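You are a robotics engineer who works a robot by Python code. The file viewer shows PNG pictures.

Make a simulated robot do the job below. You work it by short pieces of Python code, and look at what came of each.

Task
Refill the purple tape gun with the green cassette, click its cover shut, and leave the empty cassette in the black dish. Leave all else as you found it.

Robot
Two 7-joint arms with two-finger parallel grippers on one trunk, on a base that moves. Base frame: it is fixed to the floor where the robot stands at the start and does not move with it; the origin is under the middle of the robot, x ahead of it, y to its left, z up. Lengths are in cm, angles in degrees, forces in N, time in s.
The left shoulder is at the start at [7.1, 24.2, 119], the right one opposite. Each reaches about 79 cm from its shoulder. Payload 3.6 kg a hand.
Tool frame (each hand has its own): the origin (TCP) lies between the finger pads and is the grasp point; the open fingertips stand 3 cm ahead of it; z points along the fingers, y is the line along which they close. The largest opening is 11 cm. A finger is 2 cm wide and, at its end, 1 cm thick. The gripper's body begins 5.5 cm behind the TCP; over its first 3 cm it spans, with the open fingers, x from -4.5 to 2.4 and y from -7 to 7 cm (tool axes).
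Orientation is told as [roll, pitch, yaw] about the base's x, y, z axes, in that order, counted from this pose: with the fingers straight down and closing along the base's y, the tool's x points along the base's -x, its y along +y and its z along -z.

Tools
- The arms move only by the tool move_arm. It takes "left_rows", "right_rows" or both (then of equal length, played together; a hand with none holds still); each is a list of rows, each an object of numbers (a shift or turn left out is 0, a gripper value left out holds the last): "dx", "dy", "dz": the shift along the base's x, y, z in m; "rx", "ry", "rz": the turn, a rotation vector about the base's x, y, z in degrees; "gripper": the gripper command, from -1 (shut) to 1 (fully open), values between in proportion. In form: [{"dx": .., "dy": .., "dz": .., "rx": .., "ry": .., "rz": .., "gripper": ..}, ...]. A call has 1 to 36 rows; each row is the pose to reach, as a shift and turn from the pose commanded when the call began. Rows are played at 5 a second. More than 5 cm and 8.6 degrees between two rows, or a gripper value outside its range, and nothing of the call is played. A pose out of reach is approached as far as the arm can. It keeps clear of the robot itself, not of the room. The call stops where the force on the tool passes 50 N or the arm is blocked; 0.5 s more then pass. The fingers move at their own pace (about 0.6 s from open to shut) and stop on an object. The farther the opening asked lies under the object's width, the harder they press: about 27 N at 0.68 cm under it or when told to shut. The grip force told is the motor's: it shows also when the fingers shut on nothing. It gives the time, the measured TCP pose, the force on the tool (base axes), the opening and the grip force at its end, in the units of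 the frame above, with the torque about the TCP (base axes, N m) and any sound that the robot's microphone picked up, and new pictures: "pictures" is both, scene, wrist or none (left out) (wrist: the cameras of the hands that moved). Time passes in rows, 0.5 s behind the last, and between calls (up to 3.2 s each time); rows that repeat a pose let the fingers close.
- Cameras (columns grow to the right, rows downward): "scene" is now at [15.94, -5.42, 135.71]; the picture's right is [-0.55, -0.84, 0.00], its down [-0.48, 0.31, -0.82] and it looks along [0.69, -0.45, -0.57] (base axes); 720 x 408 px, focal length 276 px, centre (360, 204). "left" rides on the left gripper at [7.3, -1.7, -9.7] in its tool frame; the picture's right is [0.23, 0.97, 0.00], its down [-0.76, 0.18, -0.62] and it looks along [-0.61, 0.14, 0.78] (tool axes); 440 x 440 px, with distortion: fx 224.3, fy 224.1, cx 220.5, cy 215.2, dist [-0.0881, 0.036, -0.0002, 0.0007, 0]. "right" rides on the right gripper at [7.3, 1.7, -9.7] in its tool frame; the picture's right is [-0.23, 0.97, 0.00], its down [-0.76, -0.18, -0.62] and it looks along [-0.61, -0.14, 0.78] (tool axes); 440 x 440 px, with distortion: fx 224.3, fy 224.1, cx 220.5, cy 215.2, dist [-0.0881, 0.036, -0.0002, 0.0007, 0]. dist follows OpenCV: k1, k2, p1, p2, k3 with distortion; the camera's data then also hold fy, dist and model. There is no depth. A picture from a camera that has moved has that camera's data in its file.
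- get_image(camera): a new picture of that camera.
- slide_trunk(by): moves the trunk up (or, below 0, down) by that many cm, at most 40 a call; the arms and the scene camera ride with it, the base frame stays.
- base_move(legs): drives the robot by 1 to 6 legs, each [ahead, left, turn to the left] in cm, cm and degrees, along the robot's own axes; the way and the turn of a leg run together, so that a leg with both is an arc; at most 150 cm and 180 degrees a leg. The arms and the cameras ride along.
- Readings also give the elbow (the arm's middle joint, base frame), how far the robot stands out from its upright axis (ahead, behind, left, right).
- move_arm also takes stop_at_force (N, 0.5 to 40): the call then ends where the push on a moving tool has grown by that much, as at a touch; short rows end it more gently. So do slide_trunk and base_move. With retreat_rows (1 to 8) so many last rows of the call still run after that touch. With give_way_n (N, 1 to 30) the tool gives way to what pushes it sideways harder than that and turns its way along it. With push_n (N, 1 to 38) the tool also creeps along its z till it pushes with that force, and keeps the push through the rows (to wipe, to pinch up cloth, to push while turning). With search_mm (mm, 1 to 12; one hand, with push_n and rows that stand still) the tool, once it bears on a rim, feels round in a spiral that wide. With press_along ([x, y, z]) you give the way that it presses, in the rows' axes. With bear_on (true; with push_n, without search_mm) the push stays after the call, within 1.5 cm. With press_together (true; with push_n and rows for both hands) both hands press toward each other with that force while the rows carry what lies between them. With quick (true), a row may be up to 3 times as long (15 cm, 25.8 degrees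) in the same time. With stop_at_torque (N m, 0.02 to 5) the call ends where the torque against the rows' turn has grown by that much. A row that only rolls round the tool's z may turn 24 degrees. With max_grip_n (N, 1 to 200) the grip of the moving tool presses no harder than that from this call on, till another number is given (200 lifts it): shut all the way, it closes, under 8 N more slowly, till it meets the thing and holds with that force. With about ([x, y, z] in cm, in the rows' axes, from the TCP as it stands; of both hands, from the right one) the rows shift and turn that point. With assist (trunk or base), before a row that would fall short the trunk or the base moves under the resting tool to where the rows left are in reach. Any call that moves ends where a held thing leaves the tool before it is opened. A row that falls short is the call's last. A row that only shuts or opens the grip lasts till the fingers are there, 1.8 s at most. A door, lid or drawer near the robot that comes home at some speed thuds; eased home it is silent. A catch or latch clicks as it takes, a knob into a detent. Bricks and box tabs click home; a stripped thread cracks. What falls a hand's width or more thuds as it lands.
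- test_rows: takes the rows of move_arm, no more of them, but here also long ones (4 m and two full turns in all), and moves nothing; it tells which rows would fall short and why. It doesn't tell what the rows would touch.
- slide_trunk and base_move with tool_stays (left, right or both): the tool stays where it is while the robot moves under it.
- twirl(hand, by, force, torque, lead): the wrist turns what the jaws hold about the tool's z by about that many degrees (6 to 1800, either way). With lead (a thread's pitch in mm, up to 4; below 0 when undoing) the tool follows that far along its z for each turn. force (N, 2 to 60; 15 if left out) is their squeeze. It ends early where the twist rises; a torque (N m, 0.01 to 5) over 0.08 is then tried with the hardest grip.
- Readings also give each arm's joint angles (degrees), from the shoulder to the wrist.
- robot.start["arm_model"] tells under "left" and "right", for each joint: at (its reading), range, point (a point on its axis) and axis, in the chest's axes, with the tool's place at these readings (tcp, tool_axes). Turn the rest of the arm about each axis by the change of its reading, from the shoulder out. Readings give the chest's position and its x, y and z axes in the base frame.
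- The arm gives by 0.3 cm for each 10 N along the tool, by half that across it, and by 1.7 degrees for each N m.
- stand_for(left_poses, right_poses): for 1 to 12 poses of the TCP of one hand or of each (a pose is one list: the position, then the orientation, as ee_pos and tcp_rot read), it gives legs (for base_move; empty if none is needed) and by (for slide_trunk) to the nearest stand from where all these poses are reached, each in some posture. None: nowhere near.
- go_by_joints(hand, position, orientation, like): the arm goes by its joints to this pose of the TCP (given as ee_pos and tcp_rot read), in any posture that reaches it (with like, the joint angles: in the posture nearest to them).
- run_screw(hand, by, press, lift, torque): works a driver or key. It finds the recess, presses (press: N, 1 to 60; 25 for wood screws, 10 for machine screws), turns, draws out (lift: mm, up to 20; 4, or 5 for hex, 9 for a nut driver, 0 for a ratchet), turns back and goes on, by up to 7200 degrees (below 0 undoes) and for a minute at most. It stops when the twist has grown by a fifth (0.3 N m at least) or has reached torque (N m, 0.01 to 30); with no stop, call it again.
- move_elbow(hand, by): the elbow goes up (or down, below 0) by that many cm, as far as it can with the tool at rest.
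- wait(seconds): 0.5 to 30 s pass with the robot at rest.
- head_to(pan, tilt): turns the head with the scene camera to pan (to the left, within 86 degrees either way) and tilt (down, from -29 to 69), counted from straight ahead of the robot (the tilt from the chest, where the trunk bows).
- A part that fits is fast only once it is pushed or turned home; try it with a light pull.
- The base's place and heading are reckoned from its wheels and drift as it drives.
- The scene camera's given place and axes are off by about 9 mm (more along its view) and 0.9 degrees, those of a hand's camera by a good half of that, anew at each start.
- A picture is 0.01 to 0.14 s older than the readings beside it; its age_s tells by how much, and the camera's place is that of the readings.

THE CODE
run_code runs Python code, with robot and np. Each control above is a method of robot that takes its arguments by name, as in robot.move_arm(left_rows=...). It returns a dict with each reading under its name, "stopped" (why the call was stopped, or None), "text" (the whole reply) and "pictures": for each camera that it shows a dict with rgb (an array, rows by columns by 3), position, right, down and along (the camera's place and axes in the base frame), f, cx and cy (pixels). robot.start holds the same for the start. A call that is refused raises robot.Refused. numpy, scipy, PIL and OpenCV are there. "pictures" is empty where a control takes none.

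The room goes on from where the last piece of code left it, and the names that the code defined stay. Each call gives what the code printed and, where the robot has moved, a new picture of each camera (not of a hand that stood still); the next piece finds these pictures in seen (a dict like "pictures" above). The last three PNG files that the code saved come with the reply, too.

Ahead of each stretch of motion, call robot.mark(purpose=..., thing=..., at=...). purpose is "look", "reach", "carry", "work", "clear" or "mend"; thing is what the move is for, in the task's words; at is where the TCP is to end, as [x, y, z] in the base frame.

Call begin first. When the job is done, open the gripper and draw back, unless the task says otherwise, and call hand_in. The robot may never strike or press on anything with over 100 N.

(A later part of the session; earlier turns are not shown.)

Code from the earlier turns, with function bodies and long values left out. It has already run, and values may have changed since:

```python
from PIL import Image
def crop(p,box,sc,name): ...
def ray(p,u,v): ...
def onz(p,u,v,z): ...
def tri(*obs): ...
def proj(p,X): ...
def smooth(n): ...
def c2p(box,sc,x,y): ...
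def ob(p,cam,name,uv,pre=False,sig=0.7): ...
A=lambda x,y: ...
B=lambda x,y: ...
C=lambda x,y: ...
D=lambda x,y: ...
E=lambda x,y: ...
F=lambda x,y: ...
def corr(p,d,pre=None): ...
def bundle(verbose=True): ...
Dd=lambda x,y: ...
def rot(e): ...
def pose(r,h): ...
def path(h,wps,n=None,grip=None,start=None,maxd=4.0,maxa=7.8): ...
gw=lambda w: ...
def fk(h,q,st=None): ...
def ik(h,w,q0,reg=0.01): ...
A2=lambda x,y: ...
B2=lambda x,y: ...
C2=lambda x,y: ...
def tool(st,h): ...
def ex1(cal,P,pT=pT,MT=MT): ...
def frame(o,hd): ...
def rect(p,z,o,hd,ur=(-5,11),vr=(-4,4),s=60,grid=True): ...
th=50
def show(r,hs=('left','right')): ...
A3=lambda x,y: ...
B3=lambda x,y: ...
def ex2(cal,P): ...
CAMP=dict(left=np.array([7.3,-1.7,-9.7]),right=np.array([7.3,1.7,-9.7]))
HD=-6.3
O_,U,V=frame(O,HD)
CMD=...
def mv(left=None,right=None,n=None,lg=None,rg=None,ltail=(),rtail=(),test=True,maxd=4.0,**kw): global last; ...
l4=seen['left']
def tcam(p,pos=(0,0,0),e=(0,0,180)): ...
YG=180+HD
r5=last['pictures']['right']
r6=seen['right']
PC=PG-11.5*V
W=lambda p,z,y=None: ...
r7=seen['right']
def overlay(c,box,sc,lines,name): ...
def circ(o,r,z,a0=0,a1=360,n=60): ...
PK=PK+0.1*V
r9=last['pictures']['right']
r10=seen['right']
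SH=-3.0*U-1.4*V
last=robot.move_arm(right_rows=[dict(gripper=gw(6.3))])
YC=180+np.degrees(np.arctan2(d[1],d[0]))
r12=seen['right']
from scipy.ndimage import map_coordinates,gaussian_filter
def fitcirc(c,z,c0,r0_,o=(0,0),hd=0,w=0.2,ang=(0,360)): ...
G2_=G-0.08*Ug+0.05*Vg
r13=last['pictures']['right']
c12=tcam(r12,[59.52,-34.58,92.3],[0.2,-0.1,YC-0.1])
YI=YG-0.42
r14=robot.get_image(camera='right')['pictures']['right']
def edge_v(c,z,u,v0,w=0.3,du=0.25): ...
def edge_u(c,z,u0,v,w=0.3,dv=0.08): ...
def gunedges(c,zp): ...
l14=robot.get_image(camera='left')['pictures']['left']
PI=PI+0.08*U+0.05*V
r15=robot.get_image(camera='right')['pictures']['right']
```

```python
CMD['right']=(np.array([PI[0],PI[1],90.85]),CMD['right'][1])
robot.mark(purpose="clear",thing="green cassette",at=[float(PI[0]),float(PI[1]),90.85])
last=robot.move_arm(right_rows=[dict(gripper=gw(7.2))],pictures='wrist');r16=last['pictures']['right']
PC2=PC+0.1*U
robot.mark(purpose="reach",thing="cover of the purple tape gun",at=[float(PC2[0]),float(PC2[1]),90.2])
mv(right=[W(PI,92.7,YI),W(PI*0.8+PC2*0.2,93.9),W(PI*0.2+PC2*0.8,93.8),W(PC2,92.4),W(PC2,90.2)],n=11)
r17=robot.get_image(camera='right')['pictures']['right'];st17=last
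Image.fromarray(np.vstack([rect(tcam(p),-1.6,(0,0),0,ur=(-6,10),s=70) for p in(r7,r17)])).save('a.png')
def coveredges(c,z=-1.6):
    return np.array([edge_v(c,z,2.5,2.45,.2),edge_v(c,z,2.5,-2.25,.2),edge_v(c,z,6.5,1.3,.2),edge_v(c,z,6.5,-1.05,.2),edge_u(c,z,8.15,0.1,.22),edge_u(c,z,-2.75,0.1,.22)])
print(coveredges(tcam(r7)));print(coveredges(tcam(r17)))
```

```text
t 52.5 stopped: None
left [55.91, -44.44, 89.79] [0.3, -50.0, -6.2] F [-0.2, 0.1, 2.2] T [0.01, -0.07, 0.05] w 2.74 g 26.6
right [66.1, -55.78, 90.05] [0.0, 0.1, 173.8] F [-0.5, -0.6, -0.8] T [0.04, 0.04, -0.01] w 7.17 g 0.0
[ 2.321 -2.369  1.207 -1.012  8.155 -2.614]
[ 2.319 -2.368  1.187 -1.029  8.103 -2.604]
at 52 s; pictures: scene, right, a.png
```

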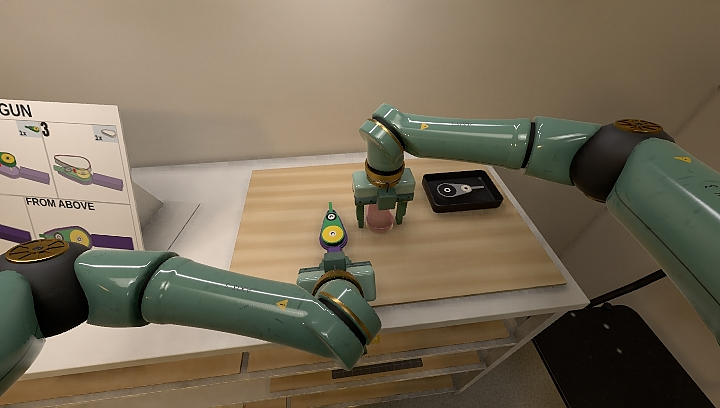

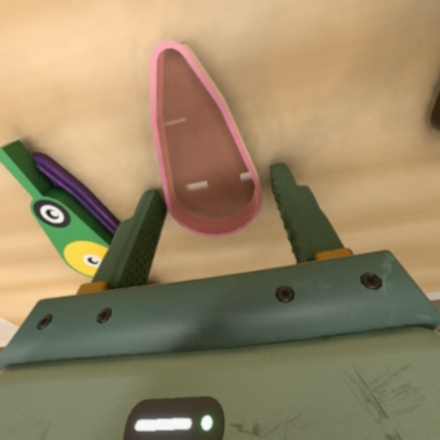

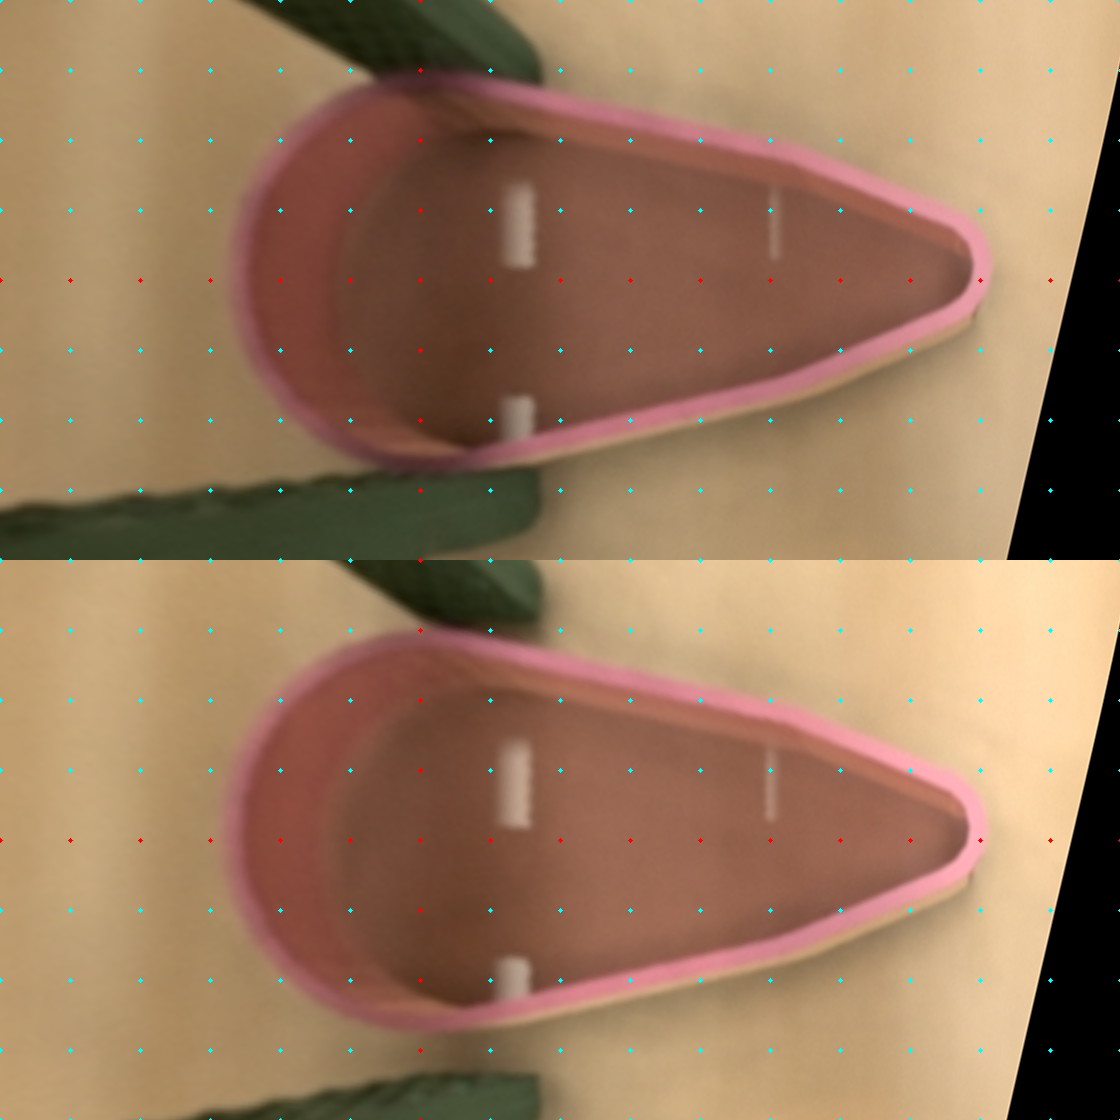

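```python
def hubs(c,z,g=(0.1,0.12)):
    a=fitcirc(c,z,g,0.73,w=.17);b=fitcirc(c,z,(g[0]+4.56,g[1]+0.03),0.38,w=.08)
    return np.r_[a,b,np.degrees(np.arctan2(b[1]-a[1],b[0]-a[0])),np.hypot(*(b-a)[:2])]
h5=hubs(tcam(r5),-1.95,(0.15,0.12));h6=hubs(tcam(r6),-3.42,(0.15,0.12));h9=hubs(tcam(r9),-2.08,(0.05,0.12));h15=hubs(tcam(r15),-2.05,(0.15,0.12))
print(h5,h6,h9,h15,sep='\n')
PF=PI+(h15[0]-h5[0]+0.06)*U+(h15[1]-h5[1]-0.02)*V;YF=YI+(h15[6]-h5[6])+0.1
print(PF,YF)
robot.mark(purpose="carry",thing="cover of the purple tape gun",at=[float(PF[0]),float(PF[1]),92.6])
last=robot.move_arm(right_rows=[dict(gripper=-1)])
mv(right=[W(PC2,92.4),W(PF*0.25+PC2*0.75,94.3),W(PF*0.85+PC2*0.15,94.3,YF),W(PF,93.4,YF),W(PF,92.6,YF)],n=10)
r18=robot.get_image(camera='right')['pictures']['right'];st18=last
print(coveredges(tcam(r7)));print(coveredges(tcam(r18)))
print(hubs(tcam(r18),-3.78,(0.1,0.12)))
Image.fromarray(np.vstack([rect(tcam(p),-1.6,(0,0),0,ur=(-6,10),s=70) for p in(r6,r18)])).save('a.png')
```

```text
[0.139 0.137 0.722 4.706 0.187 0.389 0.626 4.567]
[0.07  0.145 0.732 4.652 0.188 0.39  0.546 4.582]
[0.049 0.121 0.728 4.598 0.13  0.388 0.107 4.549]
[0.163 0.117 0.716 4.73  0.154 0.391 0.468 4.567]
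[ 64.289 -45.424  90.7  ] 173.22131274078353
t 56.0 stopped: None
left [55.91, -44.45, 89.79] [0.3, -50.0, -6.3] F [-0.2, -0.2, 1.9] T [-0.02, -0.06, -0.05] w 2.74 g 27.7
right [64.29, -45.45, 92.51] [0.1, -0.1, 173.3] F [-0.6, -0.7, -0.1] T [-0.02, -0.01, 0.04] w 5.69 g 27.0
[ 2.321 -2.369  1.207 -1.012  8.155 -2.614]
[ 2.298 -2.36   1.171 -1.015  8.082 -2.659]
[0.141 0.037 0.527 4.607 0.199 0.354 2.08  4.469]
at 56 s; pictures: scene, right, a.png
```

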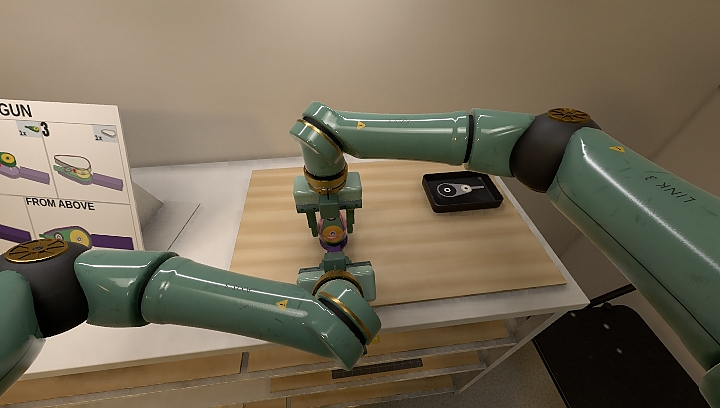

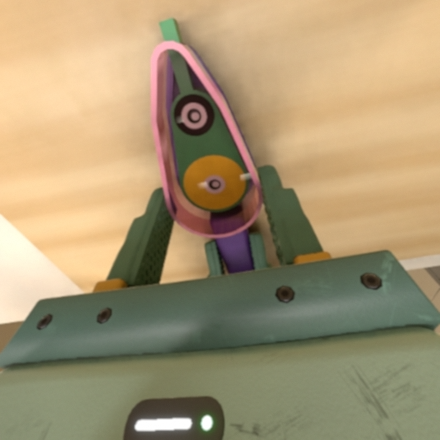

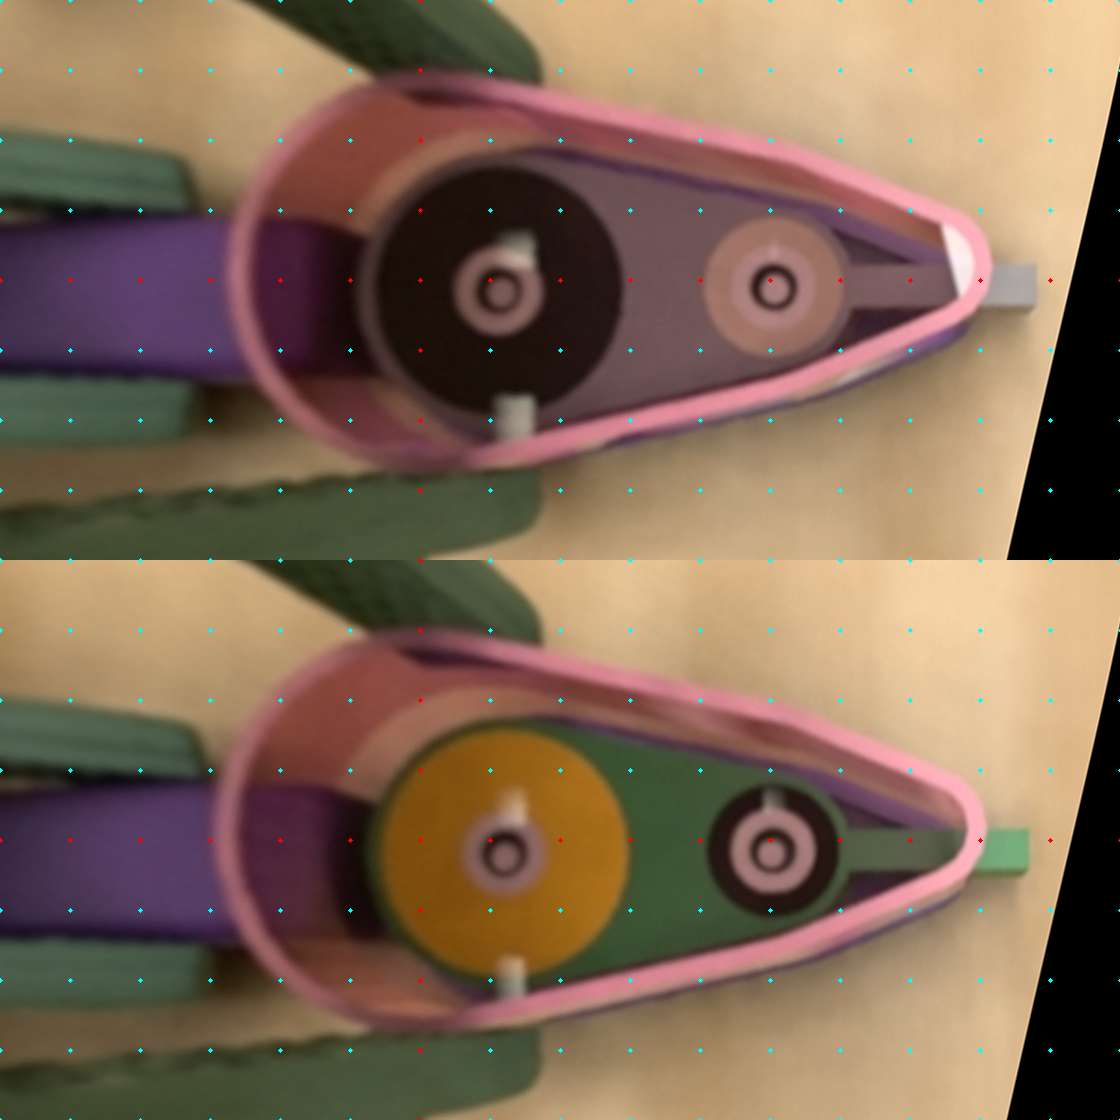

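```python
print(fitcirc(tcam(r18),-3.78,(0.05,0.14),0.38,w=.1),fitcirc(tcam(r18),-3.78,(0.05,0.14),2.1,w=.12),fitcirc(tcam(r18),-3.78,(4.6,0.19),0.73,w=.15))
print(fitcirc(tcam(r6),-3.42,(0.05,0.14),2.05,w=.12))
print('cover rear',fitcirc(tcam(r6),-1.6,(0.12,0.12),2.85,w=.1,ang=(110,250)),fitcirc(tcam(r18),-1.5,(0.05,0.12),2.85,w=.1,ang=(110,250)))
for p,z in((r5,-1.6),(r6,-1.6),(r18,-1.5)):
    c=tcam(p);print(edge_v(c,z,7.0,1.15,.12),edge_v(c,z,7.0,-0.55,.12),edge_v(c,z,7.0,0.9,.12),edge_u(c,z,8.12,0.1,.12))
Image.fromarray(np.vstack([rect(tcam(p),z,(0,0),0,ur=(-6,10),s=70) for p,z in((r6,-3.42),(r18,-3.78))])).save('a.png')
```

```text
[-0.021  0.165  0.383] [-0.032  0.146  2.108] [4.554 0.2   0.724]
[0.071 0.136 2.064]
cover rear [0.089 0.103 2.842] [-0.013  0.1    2.83 ]
1.1043368800188904 -0.5765250547469302 0.9536798868865916 8.154163681714714
1.0926516816878842 -0.578673244620945 0.9496917942022197 8.155093705865445
1.183053342438324 -0.5851386735315972 0.9046362896292016 8.078301373257661
at 56 s; pictures: a.png
```

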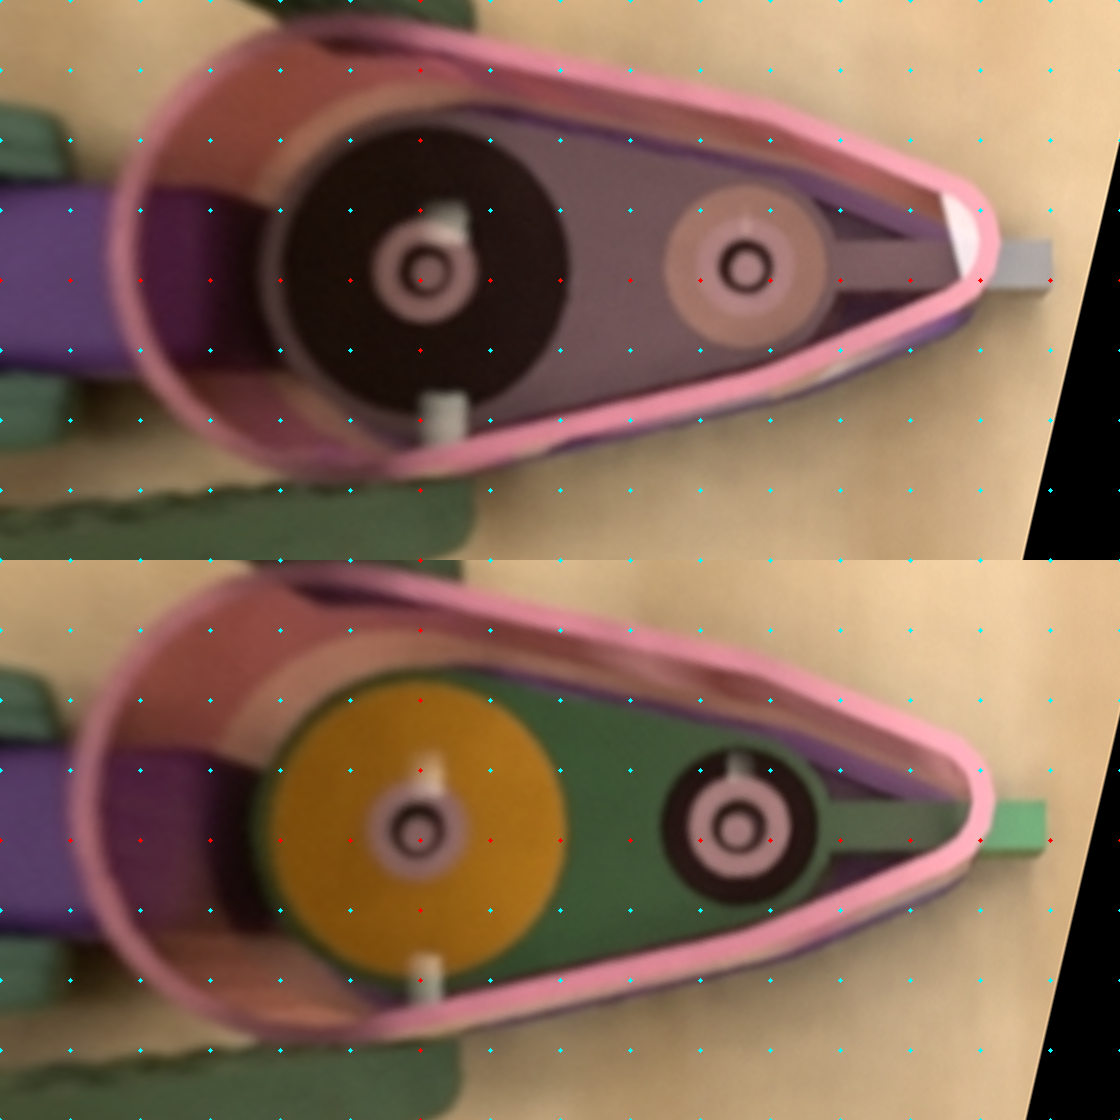

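```python
robot.mark(purpose="work",thing="cover of the purple tape gun",at=[float(PF[0]),float(PF[1]),90.6])
mv(right=[W(PF,90.1,YF)],n=14,test=False,stop_at_force=18)
r19=robot.get_image(camera='right')['pictures']['right'];st19=last
Image.fromarray(np.vstack([rect(tcam(p),z,(0,0),0,ur=(-6,10),s=70) for p,z in((r5,-1.6),(r19,-1.5))])).save('a.png')
```

```text
t 59.0 stopped: None
left [55.9, -44.45, 89.79] [0.4, -49.9, -6.3] F [2.6, -0.4, 0.8] T [0.1, -0.03, -0.01] w 2.74 g 26.8
right [64.2, -45.3, 90.82] [0.3, 0.1, 173.4] F [-0.4, -2.1, 17.2] T [-0.29, 0.05, 0.01] w 5.73 g 27.2
at 59 s; pictures: scene, right, a.png
```

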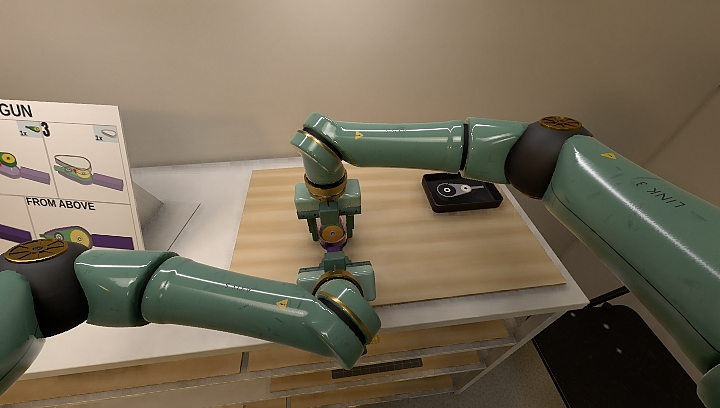

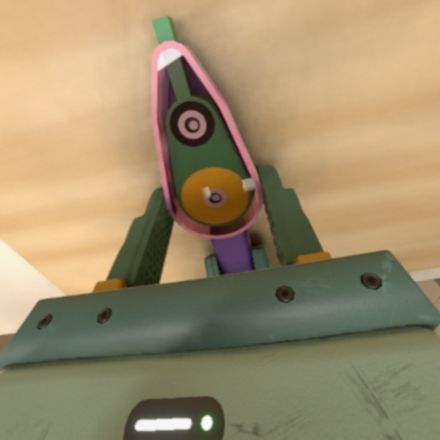

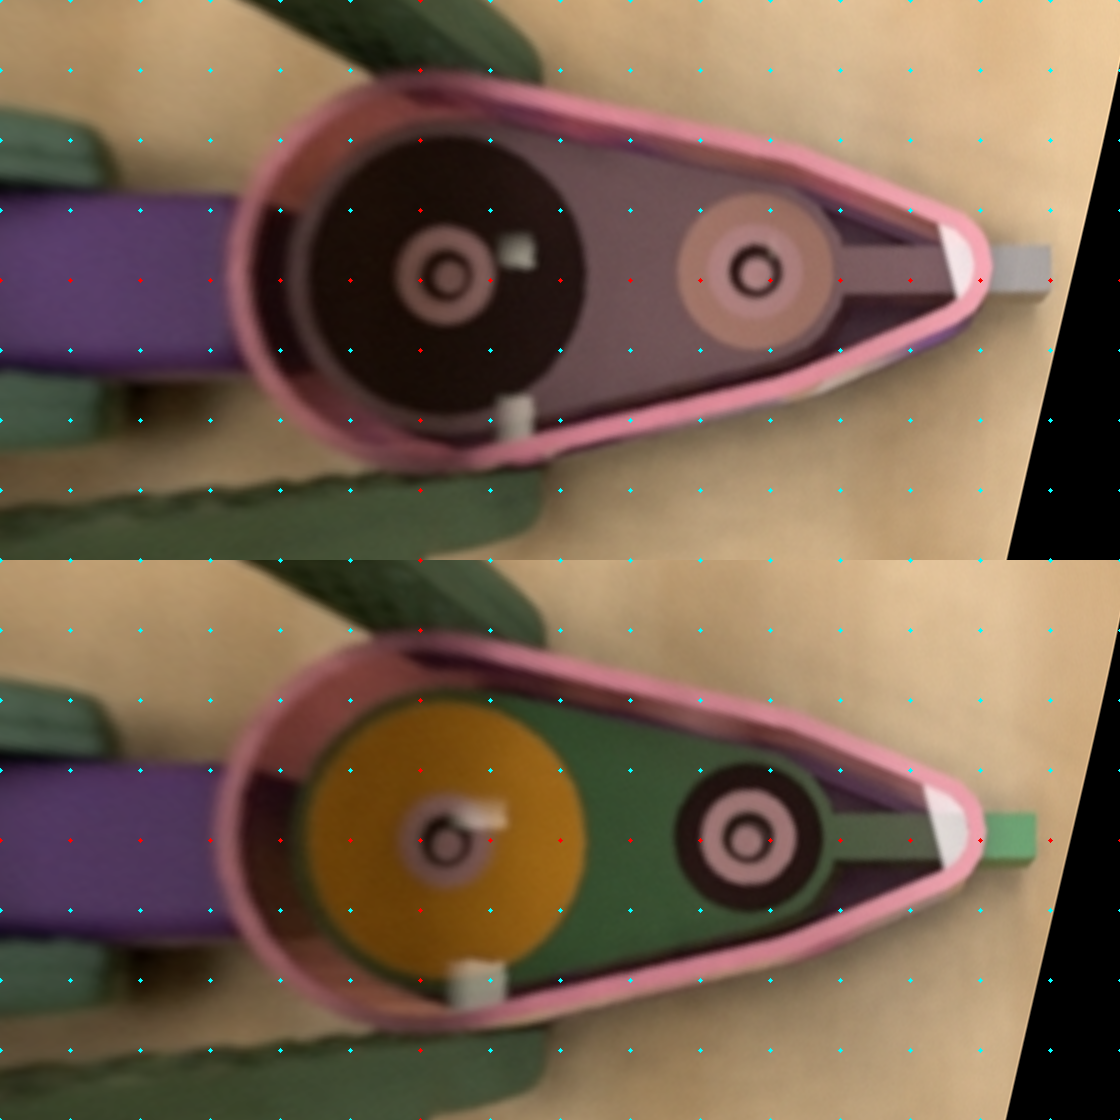

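```python
for z in(-2.0,-2.1,-2.2):
    a=fitcirc(tcam(r19),z,(0.05,0.05),2.1,w=.12);b=fitcirc(tcam(r19),z,(4.6,0.1),0.73,w=.15);print(z,a,b,np.hypot(*(b-a)[:2]))
print('cover rear',fitcirc(tcam(r19),-1.5,(0.0,0.1),2.85,w=.1,ang=(110,250)))
c=tcam(r19);z=-1.5;print(edge_v(c,z,7.0,-0.55,.12),edge_v(c,z,7.0,0.9,.12),edge_u(c,z,8.08,0.1,.12))
print(r19['position']-tool(st19,'right')[1]@CAMP['right'],r18['position']-tool(st18,'right')[1]@CAMP['right'])
l19=robot.get_image(camera='left')['pictures']['left']
def big(p,box,sc,g=1): return (255*(np.array(Image.fromarray(p['rgb']).crop(box).resize(((box[2]-box[0])*sc,(box[3]-box[1])*sc),Image.LANCZOS))/255.)**g).astype(np.uint8)
Image.fromarray(np.hstack([big(p,(190,180,250,225),12,0.7) for p in(l4,l19)])).save('a.png')
Image.fromarray(np.hstack([big(p,(140,5,280,250),5,0.8) for p in(r5,r19)])).save('b.png')
```

```text
-2.0 [0.046 0.083 2.069] [4.558 0.133 0.708] 4.511355052394993
-2.1 [-0.019  0.1    2.088] [4.532 0.15  0.714] 4.55109922161257
-2.2 [-0.084  0.117  2.106] [4.506 0.168 0.721] 4.590455120490283
cover rear [-0.124  0.107  2.802]
-0.5880288334815815 0.9043370769972041 8.077677524720249
[ 64.245 -45.295  90.969] [ 64.179 -45.415  92.57 ]
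at 59 s; pictures: a.png, b.png
```

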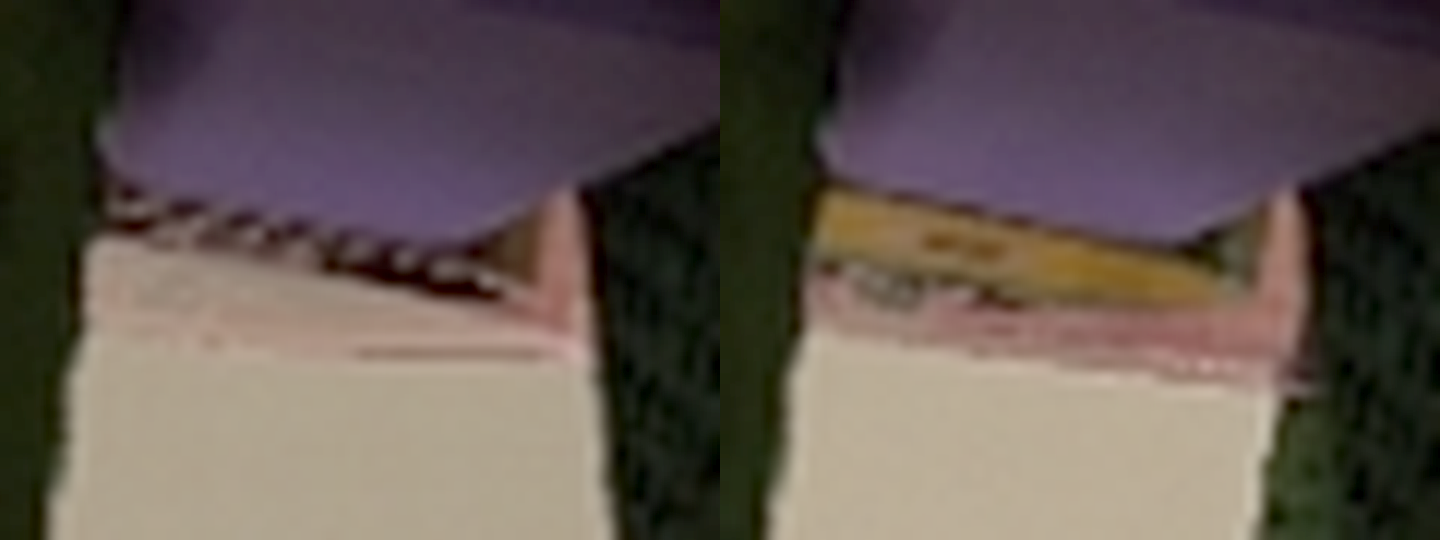

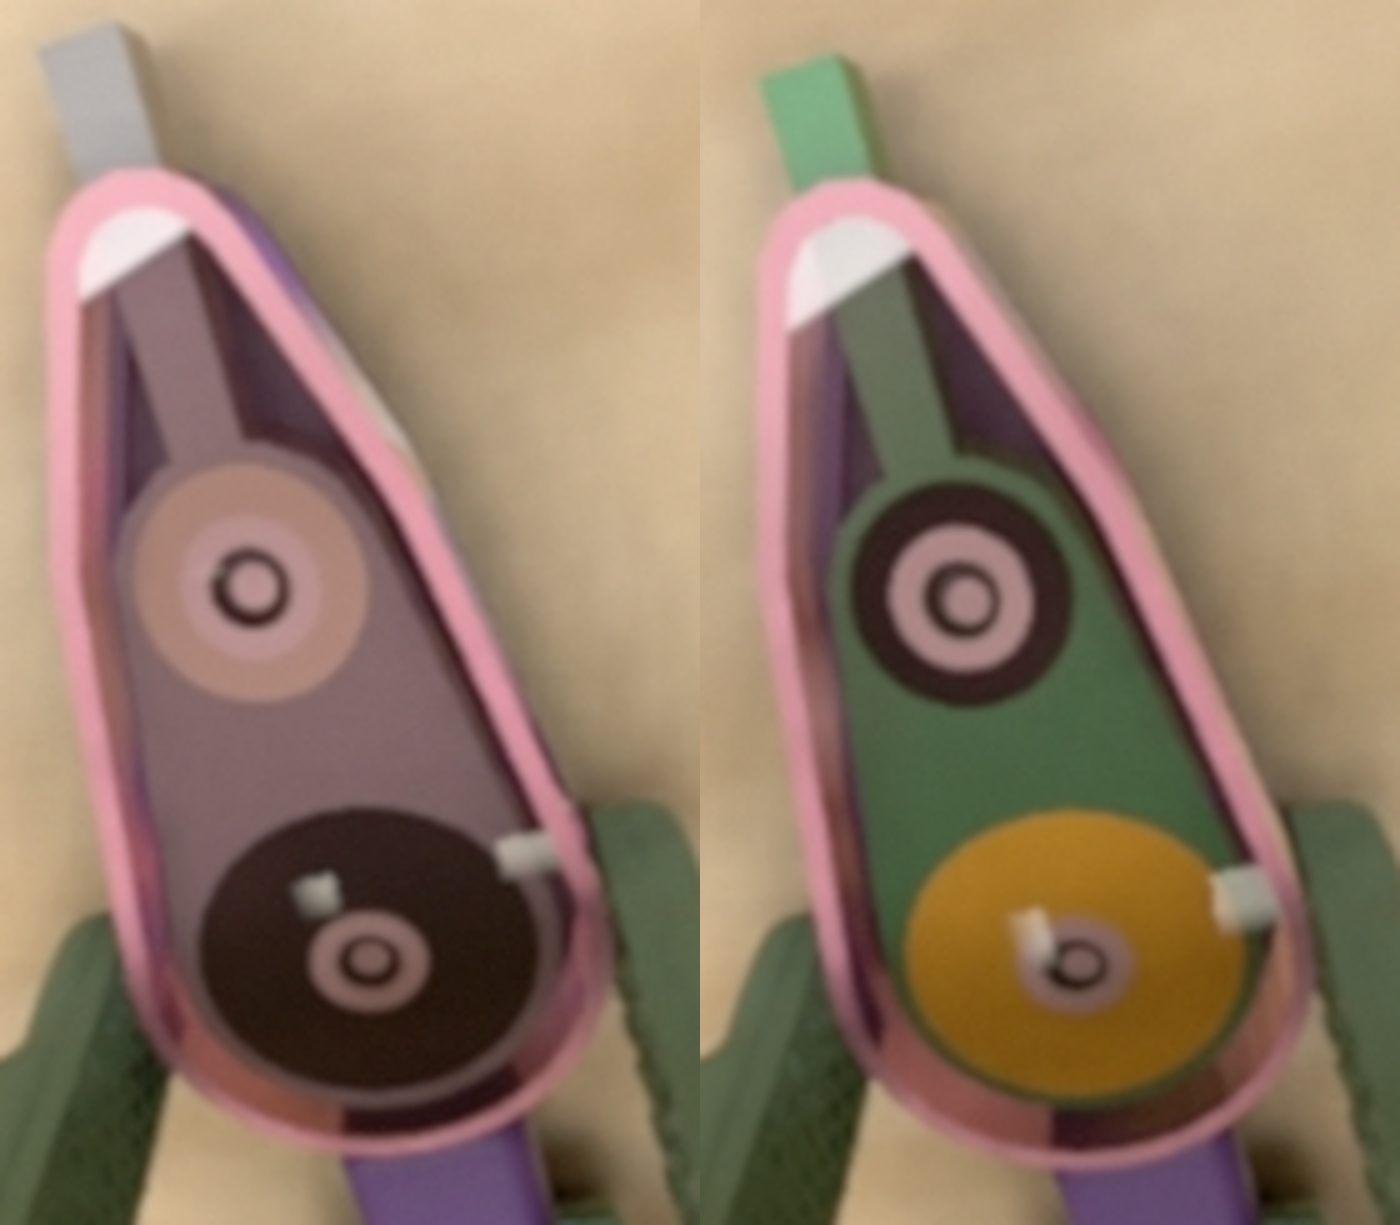

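```python
PF2=PF-0.11*U-0.04*V
robot.mark(purpose="work",thing="cover of the purple tape gun",at=[float(PF2[0]),float(PF2[1]),90.6])
mv(right=[W(PF,90.8,YF),W(PF2,90.95,YF)],n=3,test=False)
r20=robot.get_image(camera='right')['pictures']['right'];st20=last
for z in(-1.9,-2.0,-2.1,-2.2):
    a=fitcirc(tcam(r20),z,(0.08,0.1),2.1,w=.12);b=fitcirc(tcam(r20),z,(4.6,0.15),0.73,w=.15);print(z,a,b,np.hypot(*(b-a)[:2]))
c=tcam(r20);print(edge_u(c,-1.5,8.08,0.1,.12),edge_u(c,-2.05,8.95,0.2,.2),'ref',edge_u(tcam(r5),-1.6,8.12,0.1,.12),edge_u(tcam(r5),-1.95,9.05,0.2,.2))
Image.fromarray(np.hstack([big(p,(140,5,280,250),5,0.8) for p in(r5,r20)])).save('b.png')
```

```text
t 60.0 stopped: None
left [55.88, -44.45, 89.79] [0.3, -49.9, -6.4] F [-1.3, -0.1, 3.1] T [-0.04, -0.13, -0.04] w 2.74 g 26.6
right [64.23, -45.46, 90.94] [0.0, 0.0, 173.4] F [0.6, -0.7, 0.4] T [-0.01, -0.05, 0.02] w 5.73 g 27.0
-1.9 [0.187 0.178 2.098] [4.703 0.174 0.699] 4.516092082267231
-2.0 [0.193 0.159 2.06 ] [4.679 0.192 0.705] 4.4855544679186075
-2.1 [0.131 0.175 2.077] [4.654 0.21  0.712] 4.5233885681681585
-2.2 [0.067 0.193 2.096] [4.63  0.228 0.718] 4.562690709315532
8.077829796535333 8.979191280115355 ref 8.154163681714714 9.063125212630588
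at 60 s; pictures: scene, b.png
```

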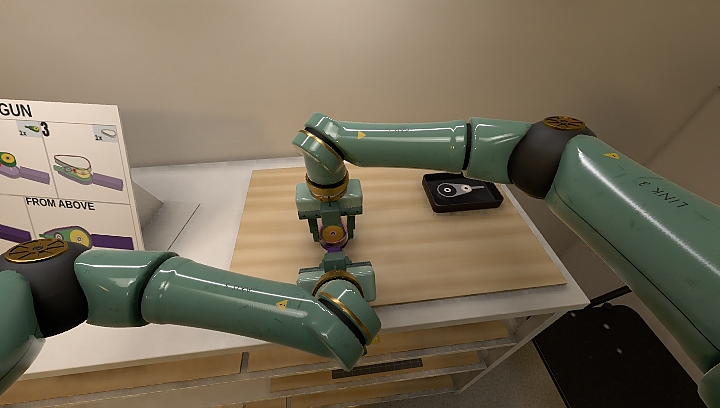

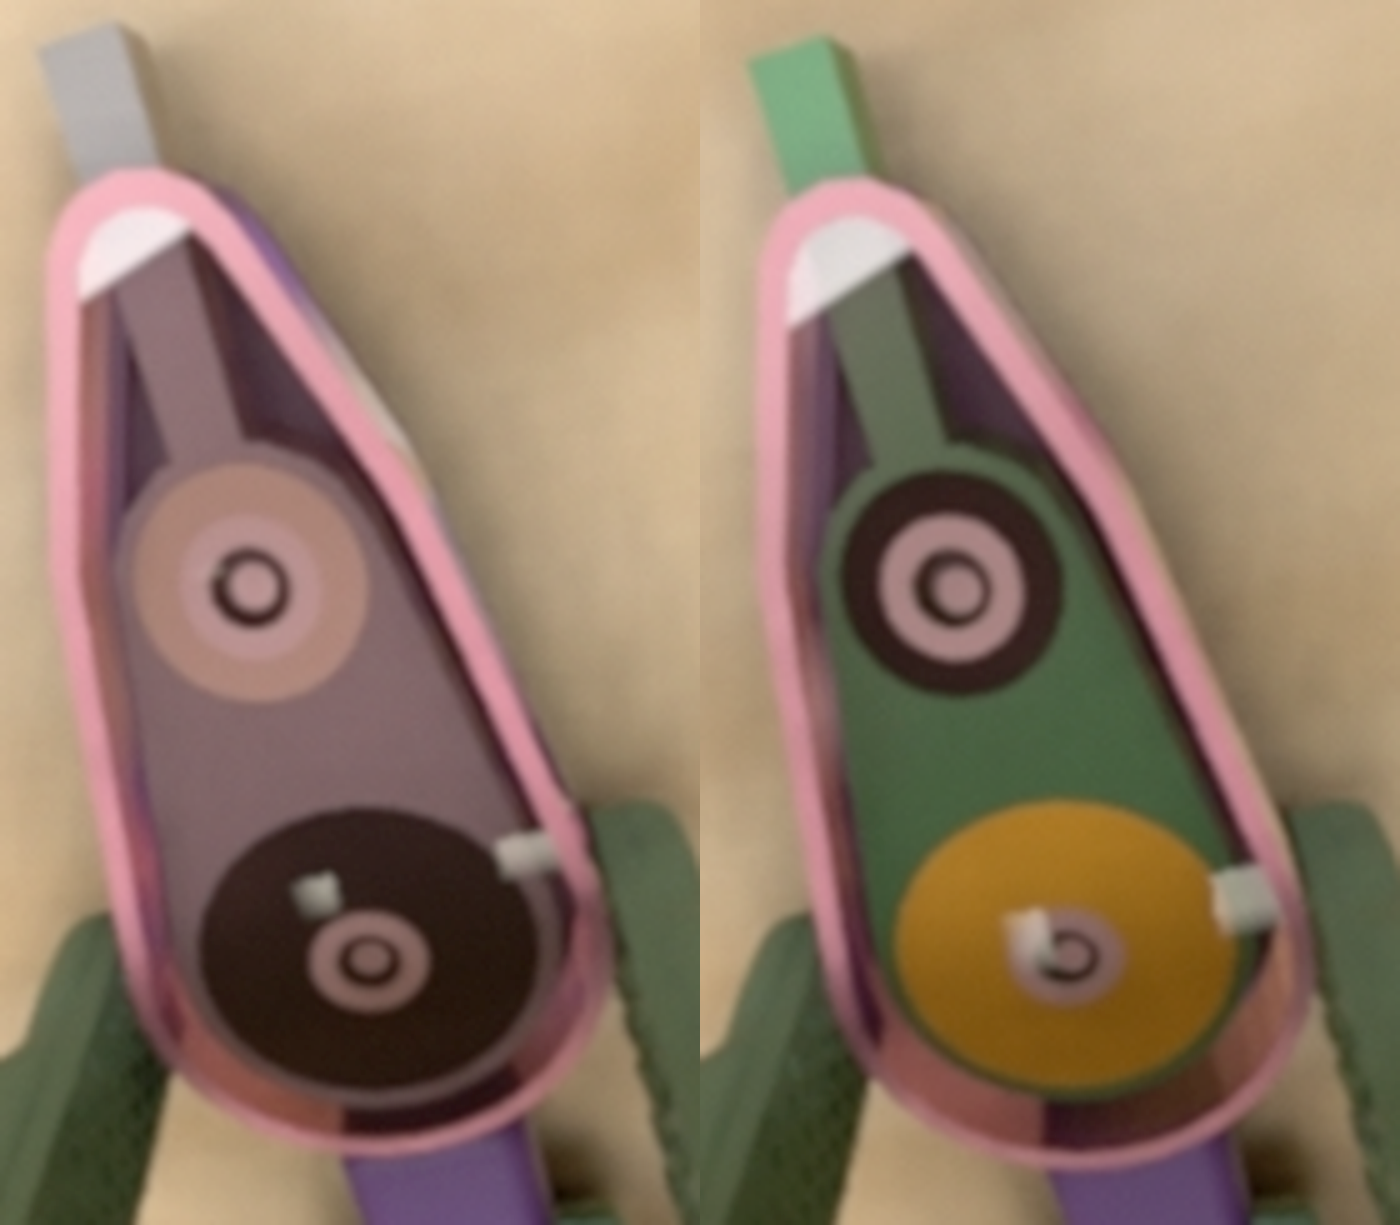

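```python
mv(right=[W(PF2,89.95,YF)],n=8,test=False,stop_at_force=22)
r21=robot.get_image(camera='right')['pictures']['right'];st21=last
for z in(-1.8,-1.9,-2.0,-2.1):
    a=fitcirc(tcam(r21),z,(0.08,0.13),2.1,w=.12);b=fitcirc(tcam(r21),z,(4.6,0.15),0.73,w=.15);print(z,a,b,np.hypot(*(b-a)[:2]))
c=tcam(r21);print(edge_u(c,-1.5,8.08,0.1,.12),edge_u(c,-1.9,8.95,0.2,.2))
Image.fromarray(np.hstack([big(p,(140,5,280,250),5,0.8) for p in(r5,r21)])).save('b.png')
l21=robot.get_image(camera='left')['pictures']['left']
Image.fromarray(np.hstack([big(p,(190,180,250,225),12,0.7) for p in(l4,l21)])).save('a.png')
```

```text
t 61.8 stopped: None
left [55.9, -44.45, 89.79] [0.4, -50.1, -6.2] F [1.7, -0.1, -0.3] T [-0.13, -0.13, -0.12] w 2.74 g 27.0
right [64.17, -45.36, 90.63] [0.0, 0.2, 173.3] F [-1.0, -2.9, 15.3] T [0.05, 0.01, 0.1] w 5.73 g 26.7
  > heard: snap
-1.8 [0.133 0.153 2.089] [4.68  0.195 0.712] 4.546669249823487
-1.9 [0.068 0.171 2.107] [4.655 0.214 0.718] 4.58724019537663
-2.0 [0.002 0.189 2.126] [4.63  0.232 0.725] 4.627786679386309
-2.1 [-0.063  0.207  2.145] [4.605 0.25  0.731] 4.668220066762913
8.081353677252286 9.030380161983006
at 62 s; pictures: scene, right, b.png, a.png
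```

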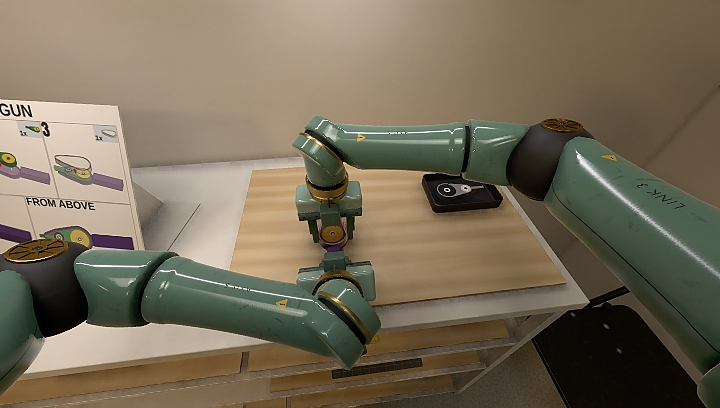

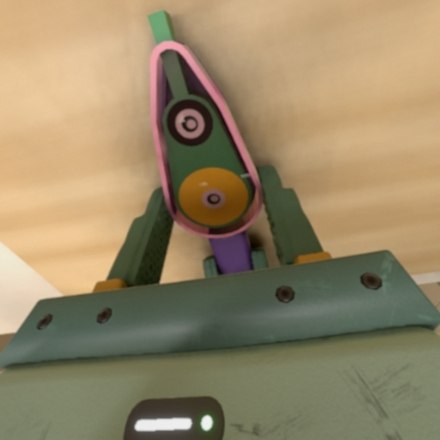

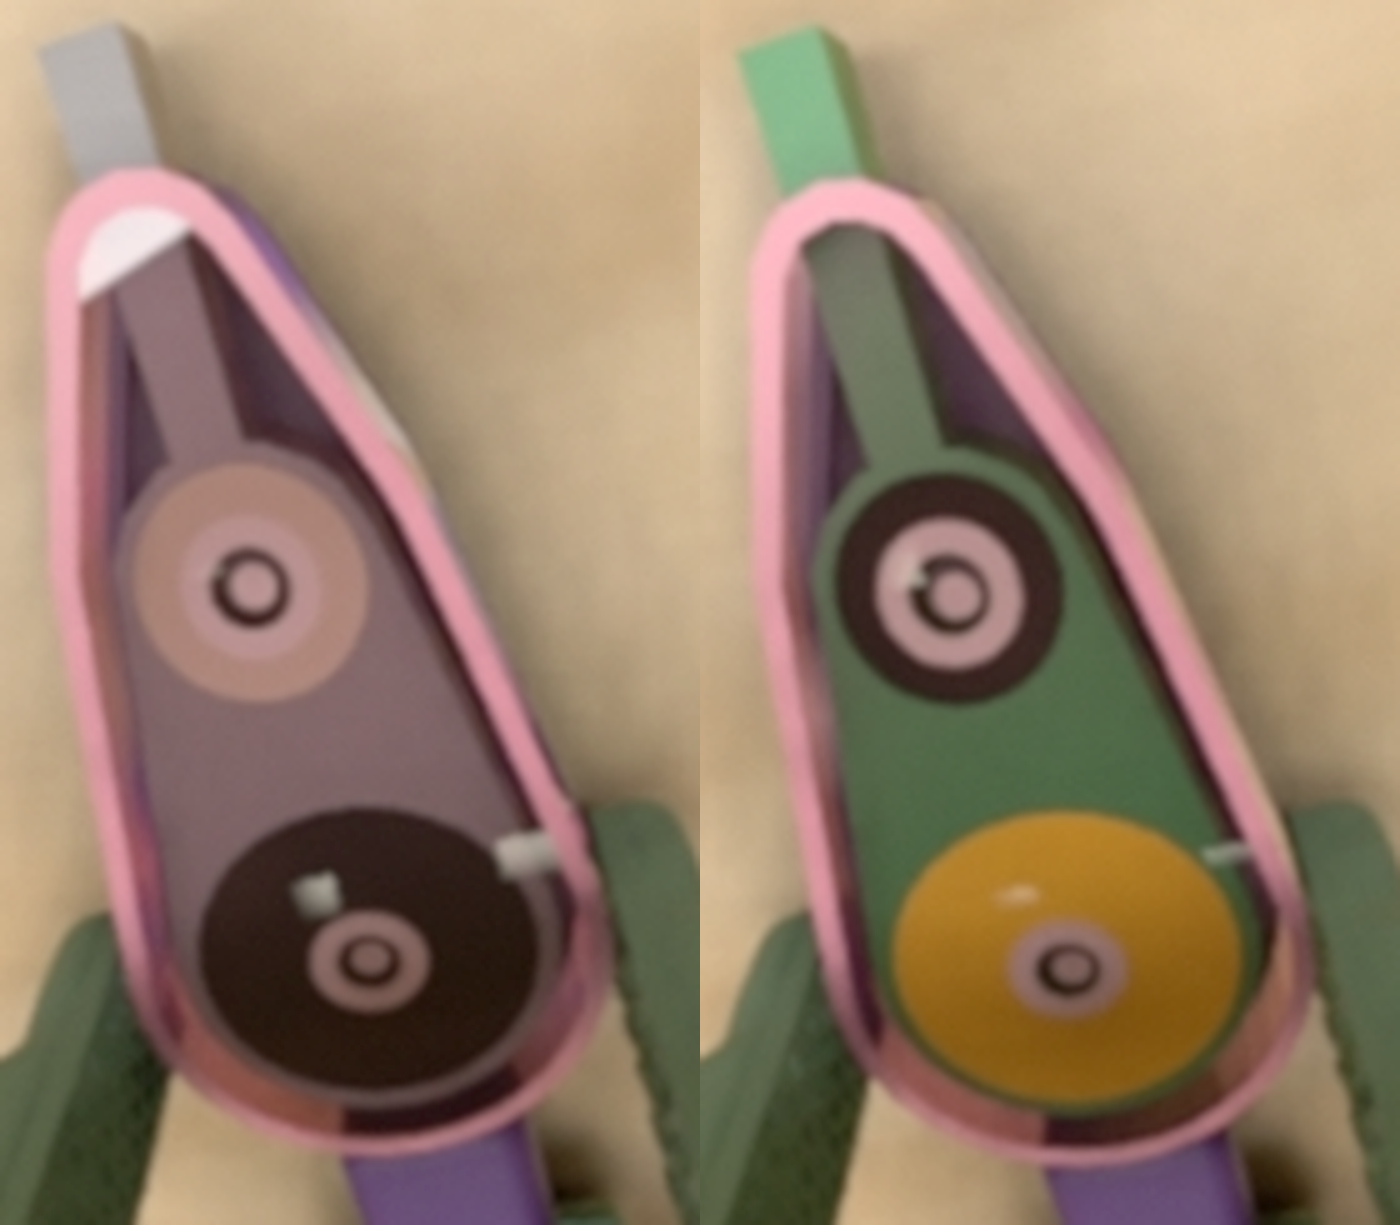

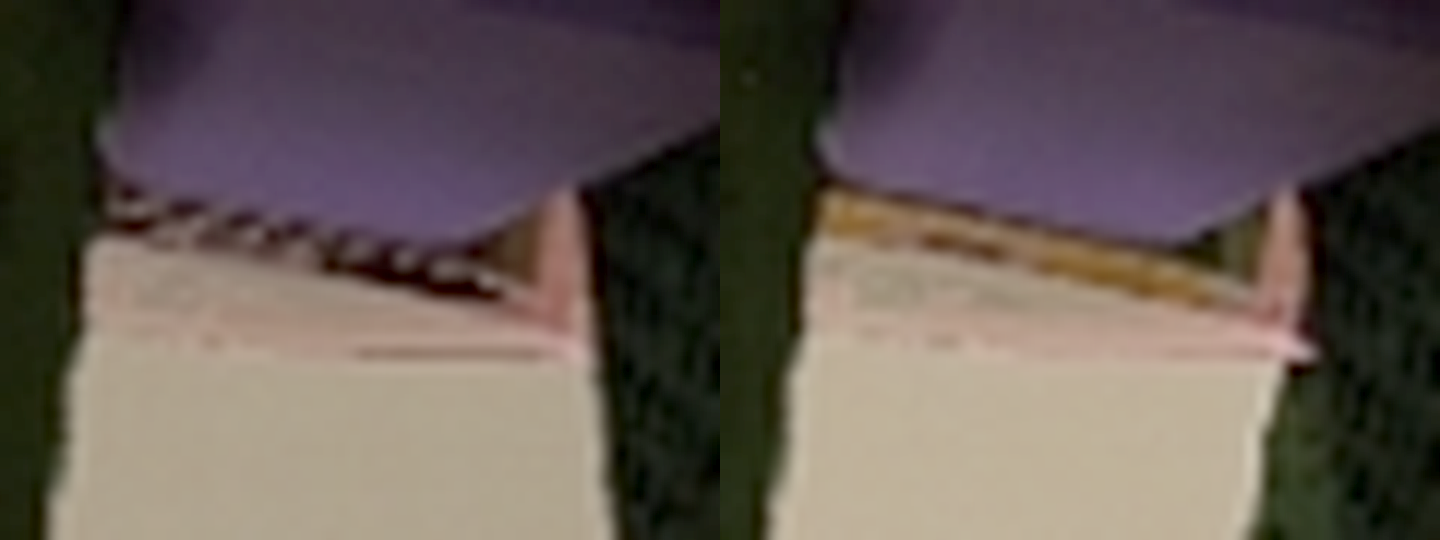

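```python
robot.mark(purpose="work",thing="cover of the purple tape gun",at=[float(PF2[0]),float(PF2[1]),90.85])
mv(right=[W(PF2,90.85,YF)],n=4,rtail=[None,None],test=False)
print(last['text'])
r22=robot.get_image(camera='right')['pictures']['right']
for z in(-1.8,-1.9):
    a=fitcirc(tcam(r22),z,(0.08,0.13),2.1,w=.12);b=fitcirc(tcam(r22),z,(4.6,0.15),0.73,w=.15);print(z,a,b,np.hypot(*(b-a)[:2]))
```

```text
t 63.1 stopped: None
left [55.87, -44.44, 89.82] [0.2, -50.0, -6.2] F [-1.7, 0.0, 2.0] T [-0.09, -0.09, 0.01] w 2.74 g 26.7
right [64.15, -45.35, 90.67] [0.1, 0.1, 173.3] F [1.4, -0.9, -3.2] T [0.05, -0.11, 0.05] w 5.73 g 26.8
  > left_mean force: [-1.62, 0.71, 2.12]
  > right_mean force: [1.48, -0.51, -3.27]
t: 63.1
left_ee_pos: [55.87, -44.44, 89.82]
left_tcp_rot: [0.2, -50.0, -6.2]
left_ft_force: [-1.7, 0.0, 2.0]
left_mean force: [-1.62, 0.71, 2.12]
left_torque: [-0.09, -0.09, 0.01]
left_grip_width: 2.74
left_grasp_force: 26.7
left_joint angles: [78.5, 4.4, -106.6, 110.9, 57.0, -118.3, 146.7]
left_elbow: [49.35, -15.96, 107.82]
right_ee_pos: [64.15, -45.35, 90.67]
right_tcp_rot: [0.1, 0.1, 173.3]
right_ft_force: [1.4, -0.9, -3.2]
right_mean force: [1.48, -0.51, -3.27]
right_torque: [0.05, -0.11, 0.05]
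right_grip_width: 5.73
right_grasp_force: 26.8
right_joint angles: [87.5, 17.6, -91.9, 83.5, -130.9, 100.9, 41.8]
right_elbow: [49.99, -70.44, 113.42]
right joints allow a turn about the tool's z of: [150.0, -220.0]
trunk travel left (down, up): [-30.6, 45.7]
robot x, y, heading: [12.8, -39.41, -0.2]
stands out: [61.1, 30.3, 30.6, 37.1]
chest position: [17.99, -39.33, 119.28]
chest axes: [[0.9897, -0.0045, -0.1428], [0.0046, 1.0, 0.0001], [0.1428, -0.0007, 0.9898]]
head pan, tilt: [-13.9, 46.0]
-1.8 [0.131 0.156 2.087] [4.675 0.2   0.713] 4.544255987825297
-1.9 [0.065 0.174 2.106] [4.65  0.219 0.719] 4.584792675272179
at 63 s; pictures: scene
```

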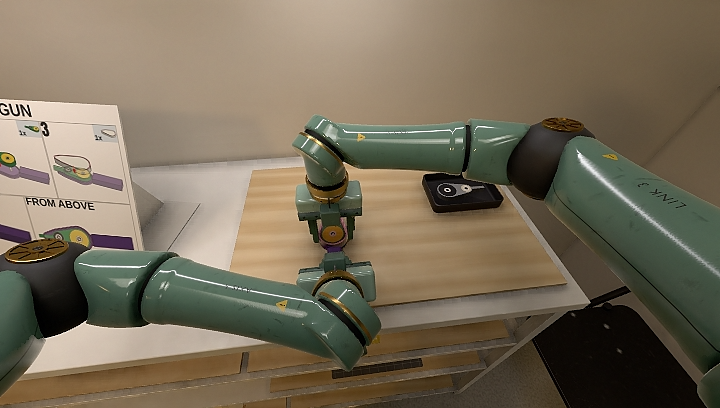

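```python
LP=CMD['left'][0].copy()
RE=PF2+np.array([-2,-9,0])
robot.mark(purpose="clear",thing="purple tape gun",at=[float(RE[0]),float(RE[1]),104])
last=robot.move_arm(left_rows=[dict(gripper=gw(5.5))]*3,right_rows=[dict(dz=-0.0015,gripper=gw(7.8))]*3);show(last)
CMD['right']=(np.array([PF2[0],PF2[1],90.7]),CMD['right'][1])
if last['left_grip_width']>4.5 and last['right_grip_width']>7:
    mv(left=[[*(LP+[-0.8,0.1,4]),0,-th,HD],[*(LP+[-3,14,13]),0,-30,HD]],right=[W(PF2,95,YF),W(RE,104,YF)],n=9)
```

```text
t 64.0 stopped: None
left [55.93, -44.44, 89.77] [0.2, -50.1, -6.0] F [0.8, -0.1, 0.1] T [0.01, 0.0, -0.01] w 5.52 g 0.1
right [64.16, -45.4, 90.57] [0.1, 0.1, 173.3] F [0.2, -0.3, 0.1] T [0.0, 0.0, 0.04] w 7.81 g 0.0
  > left_mean force: [-0.11, -0.38, -0.09]
  > right_mean force: [0.02, -0.3, -0.28]
t 66.2 stopped: None
left [52.92, -30.57, 102.84] [0.3, -30.2, -6.3] F [0.2, 0.2, -0.6] T [0.0, 0.0, 0.01] w 5.52 g 0.1
right [62.13, -54.55, 103.84] [0.0, 0.2, 173.3] F [0.3, -0.3, -0.4] T [-0.02, -0.01, -0.01] w 7.81 g 0.1
at 66 s; pictures: scene, right, left
```

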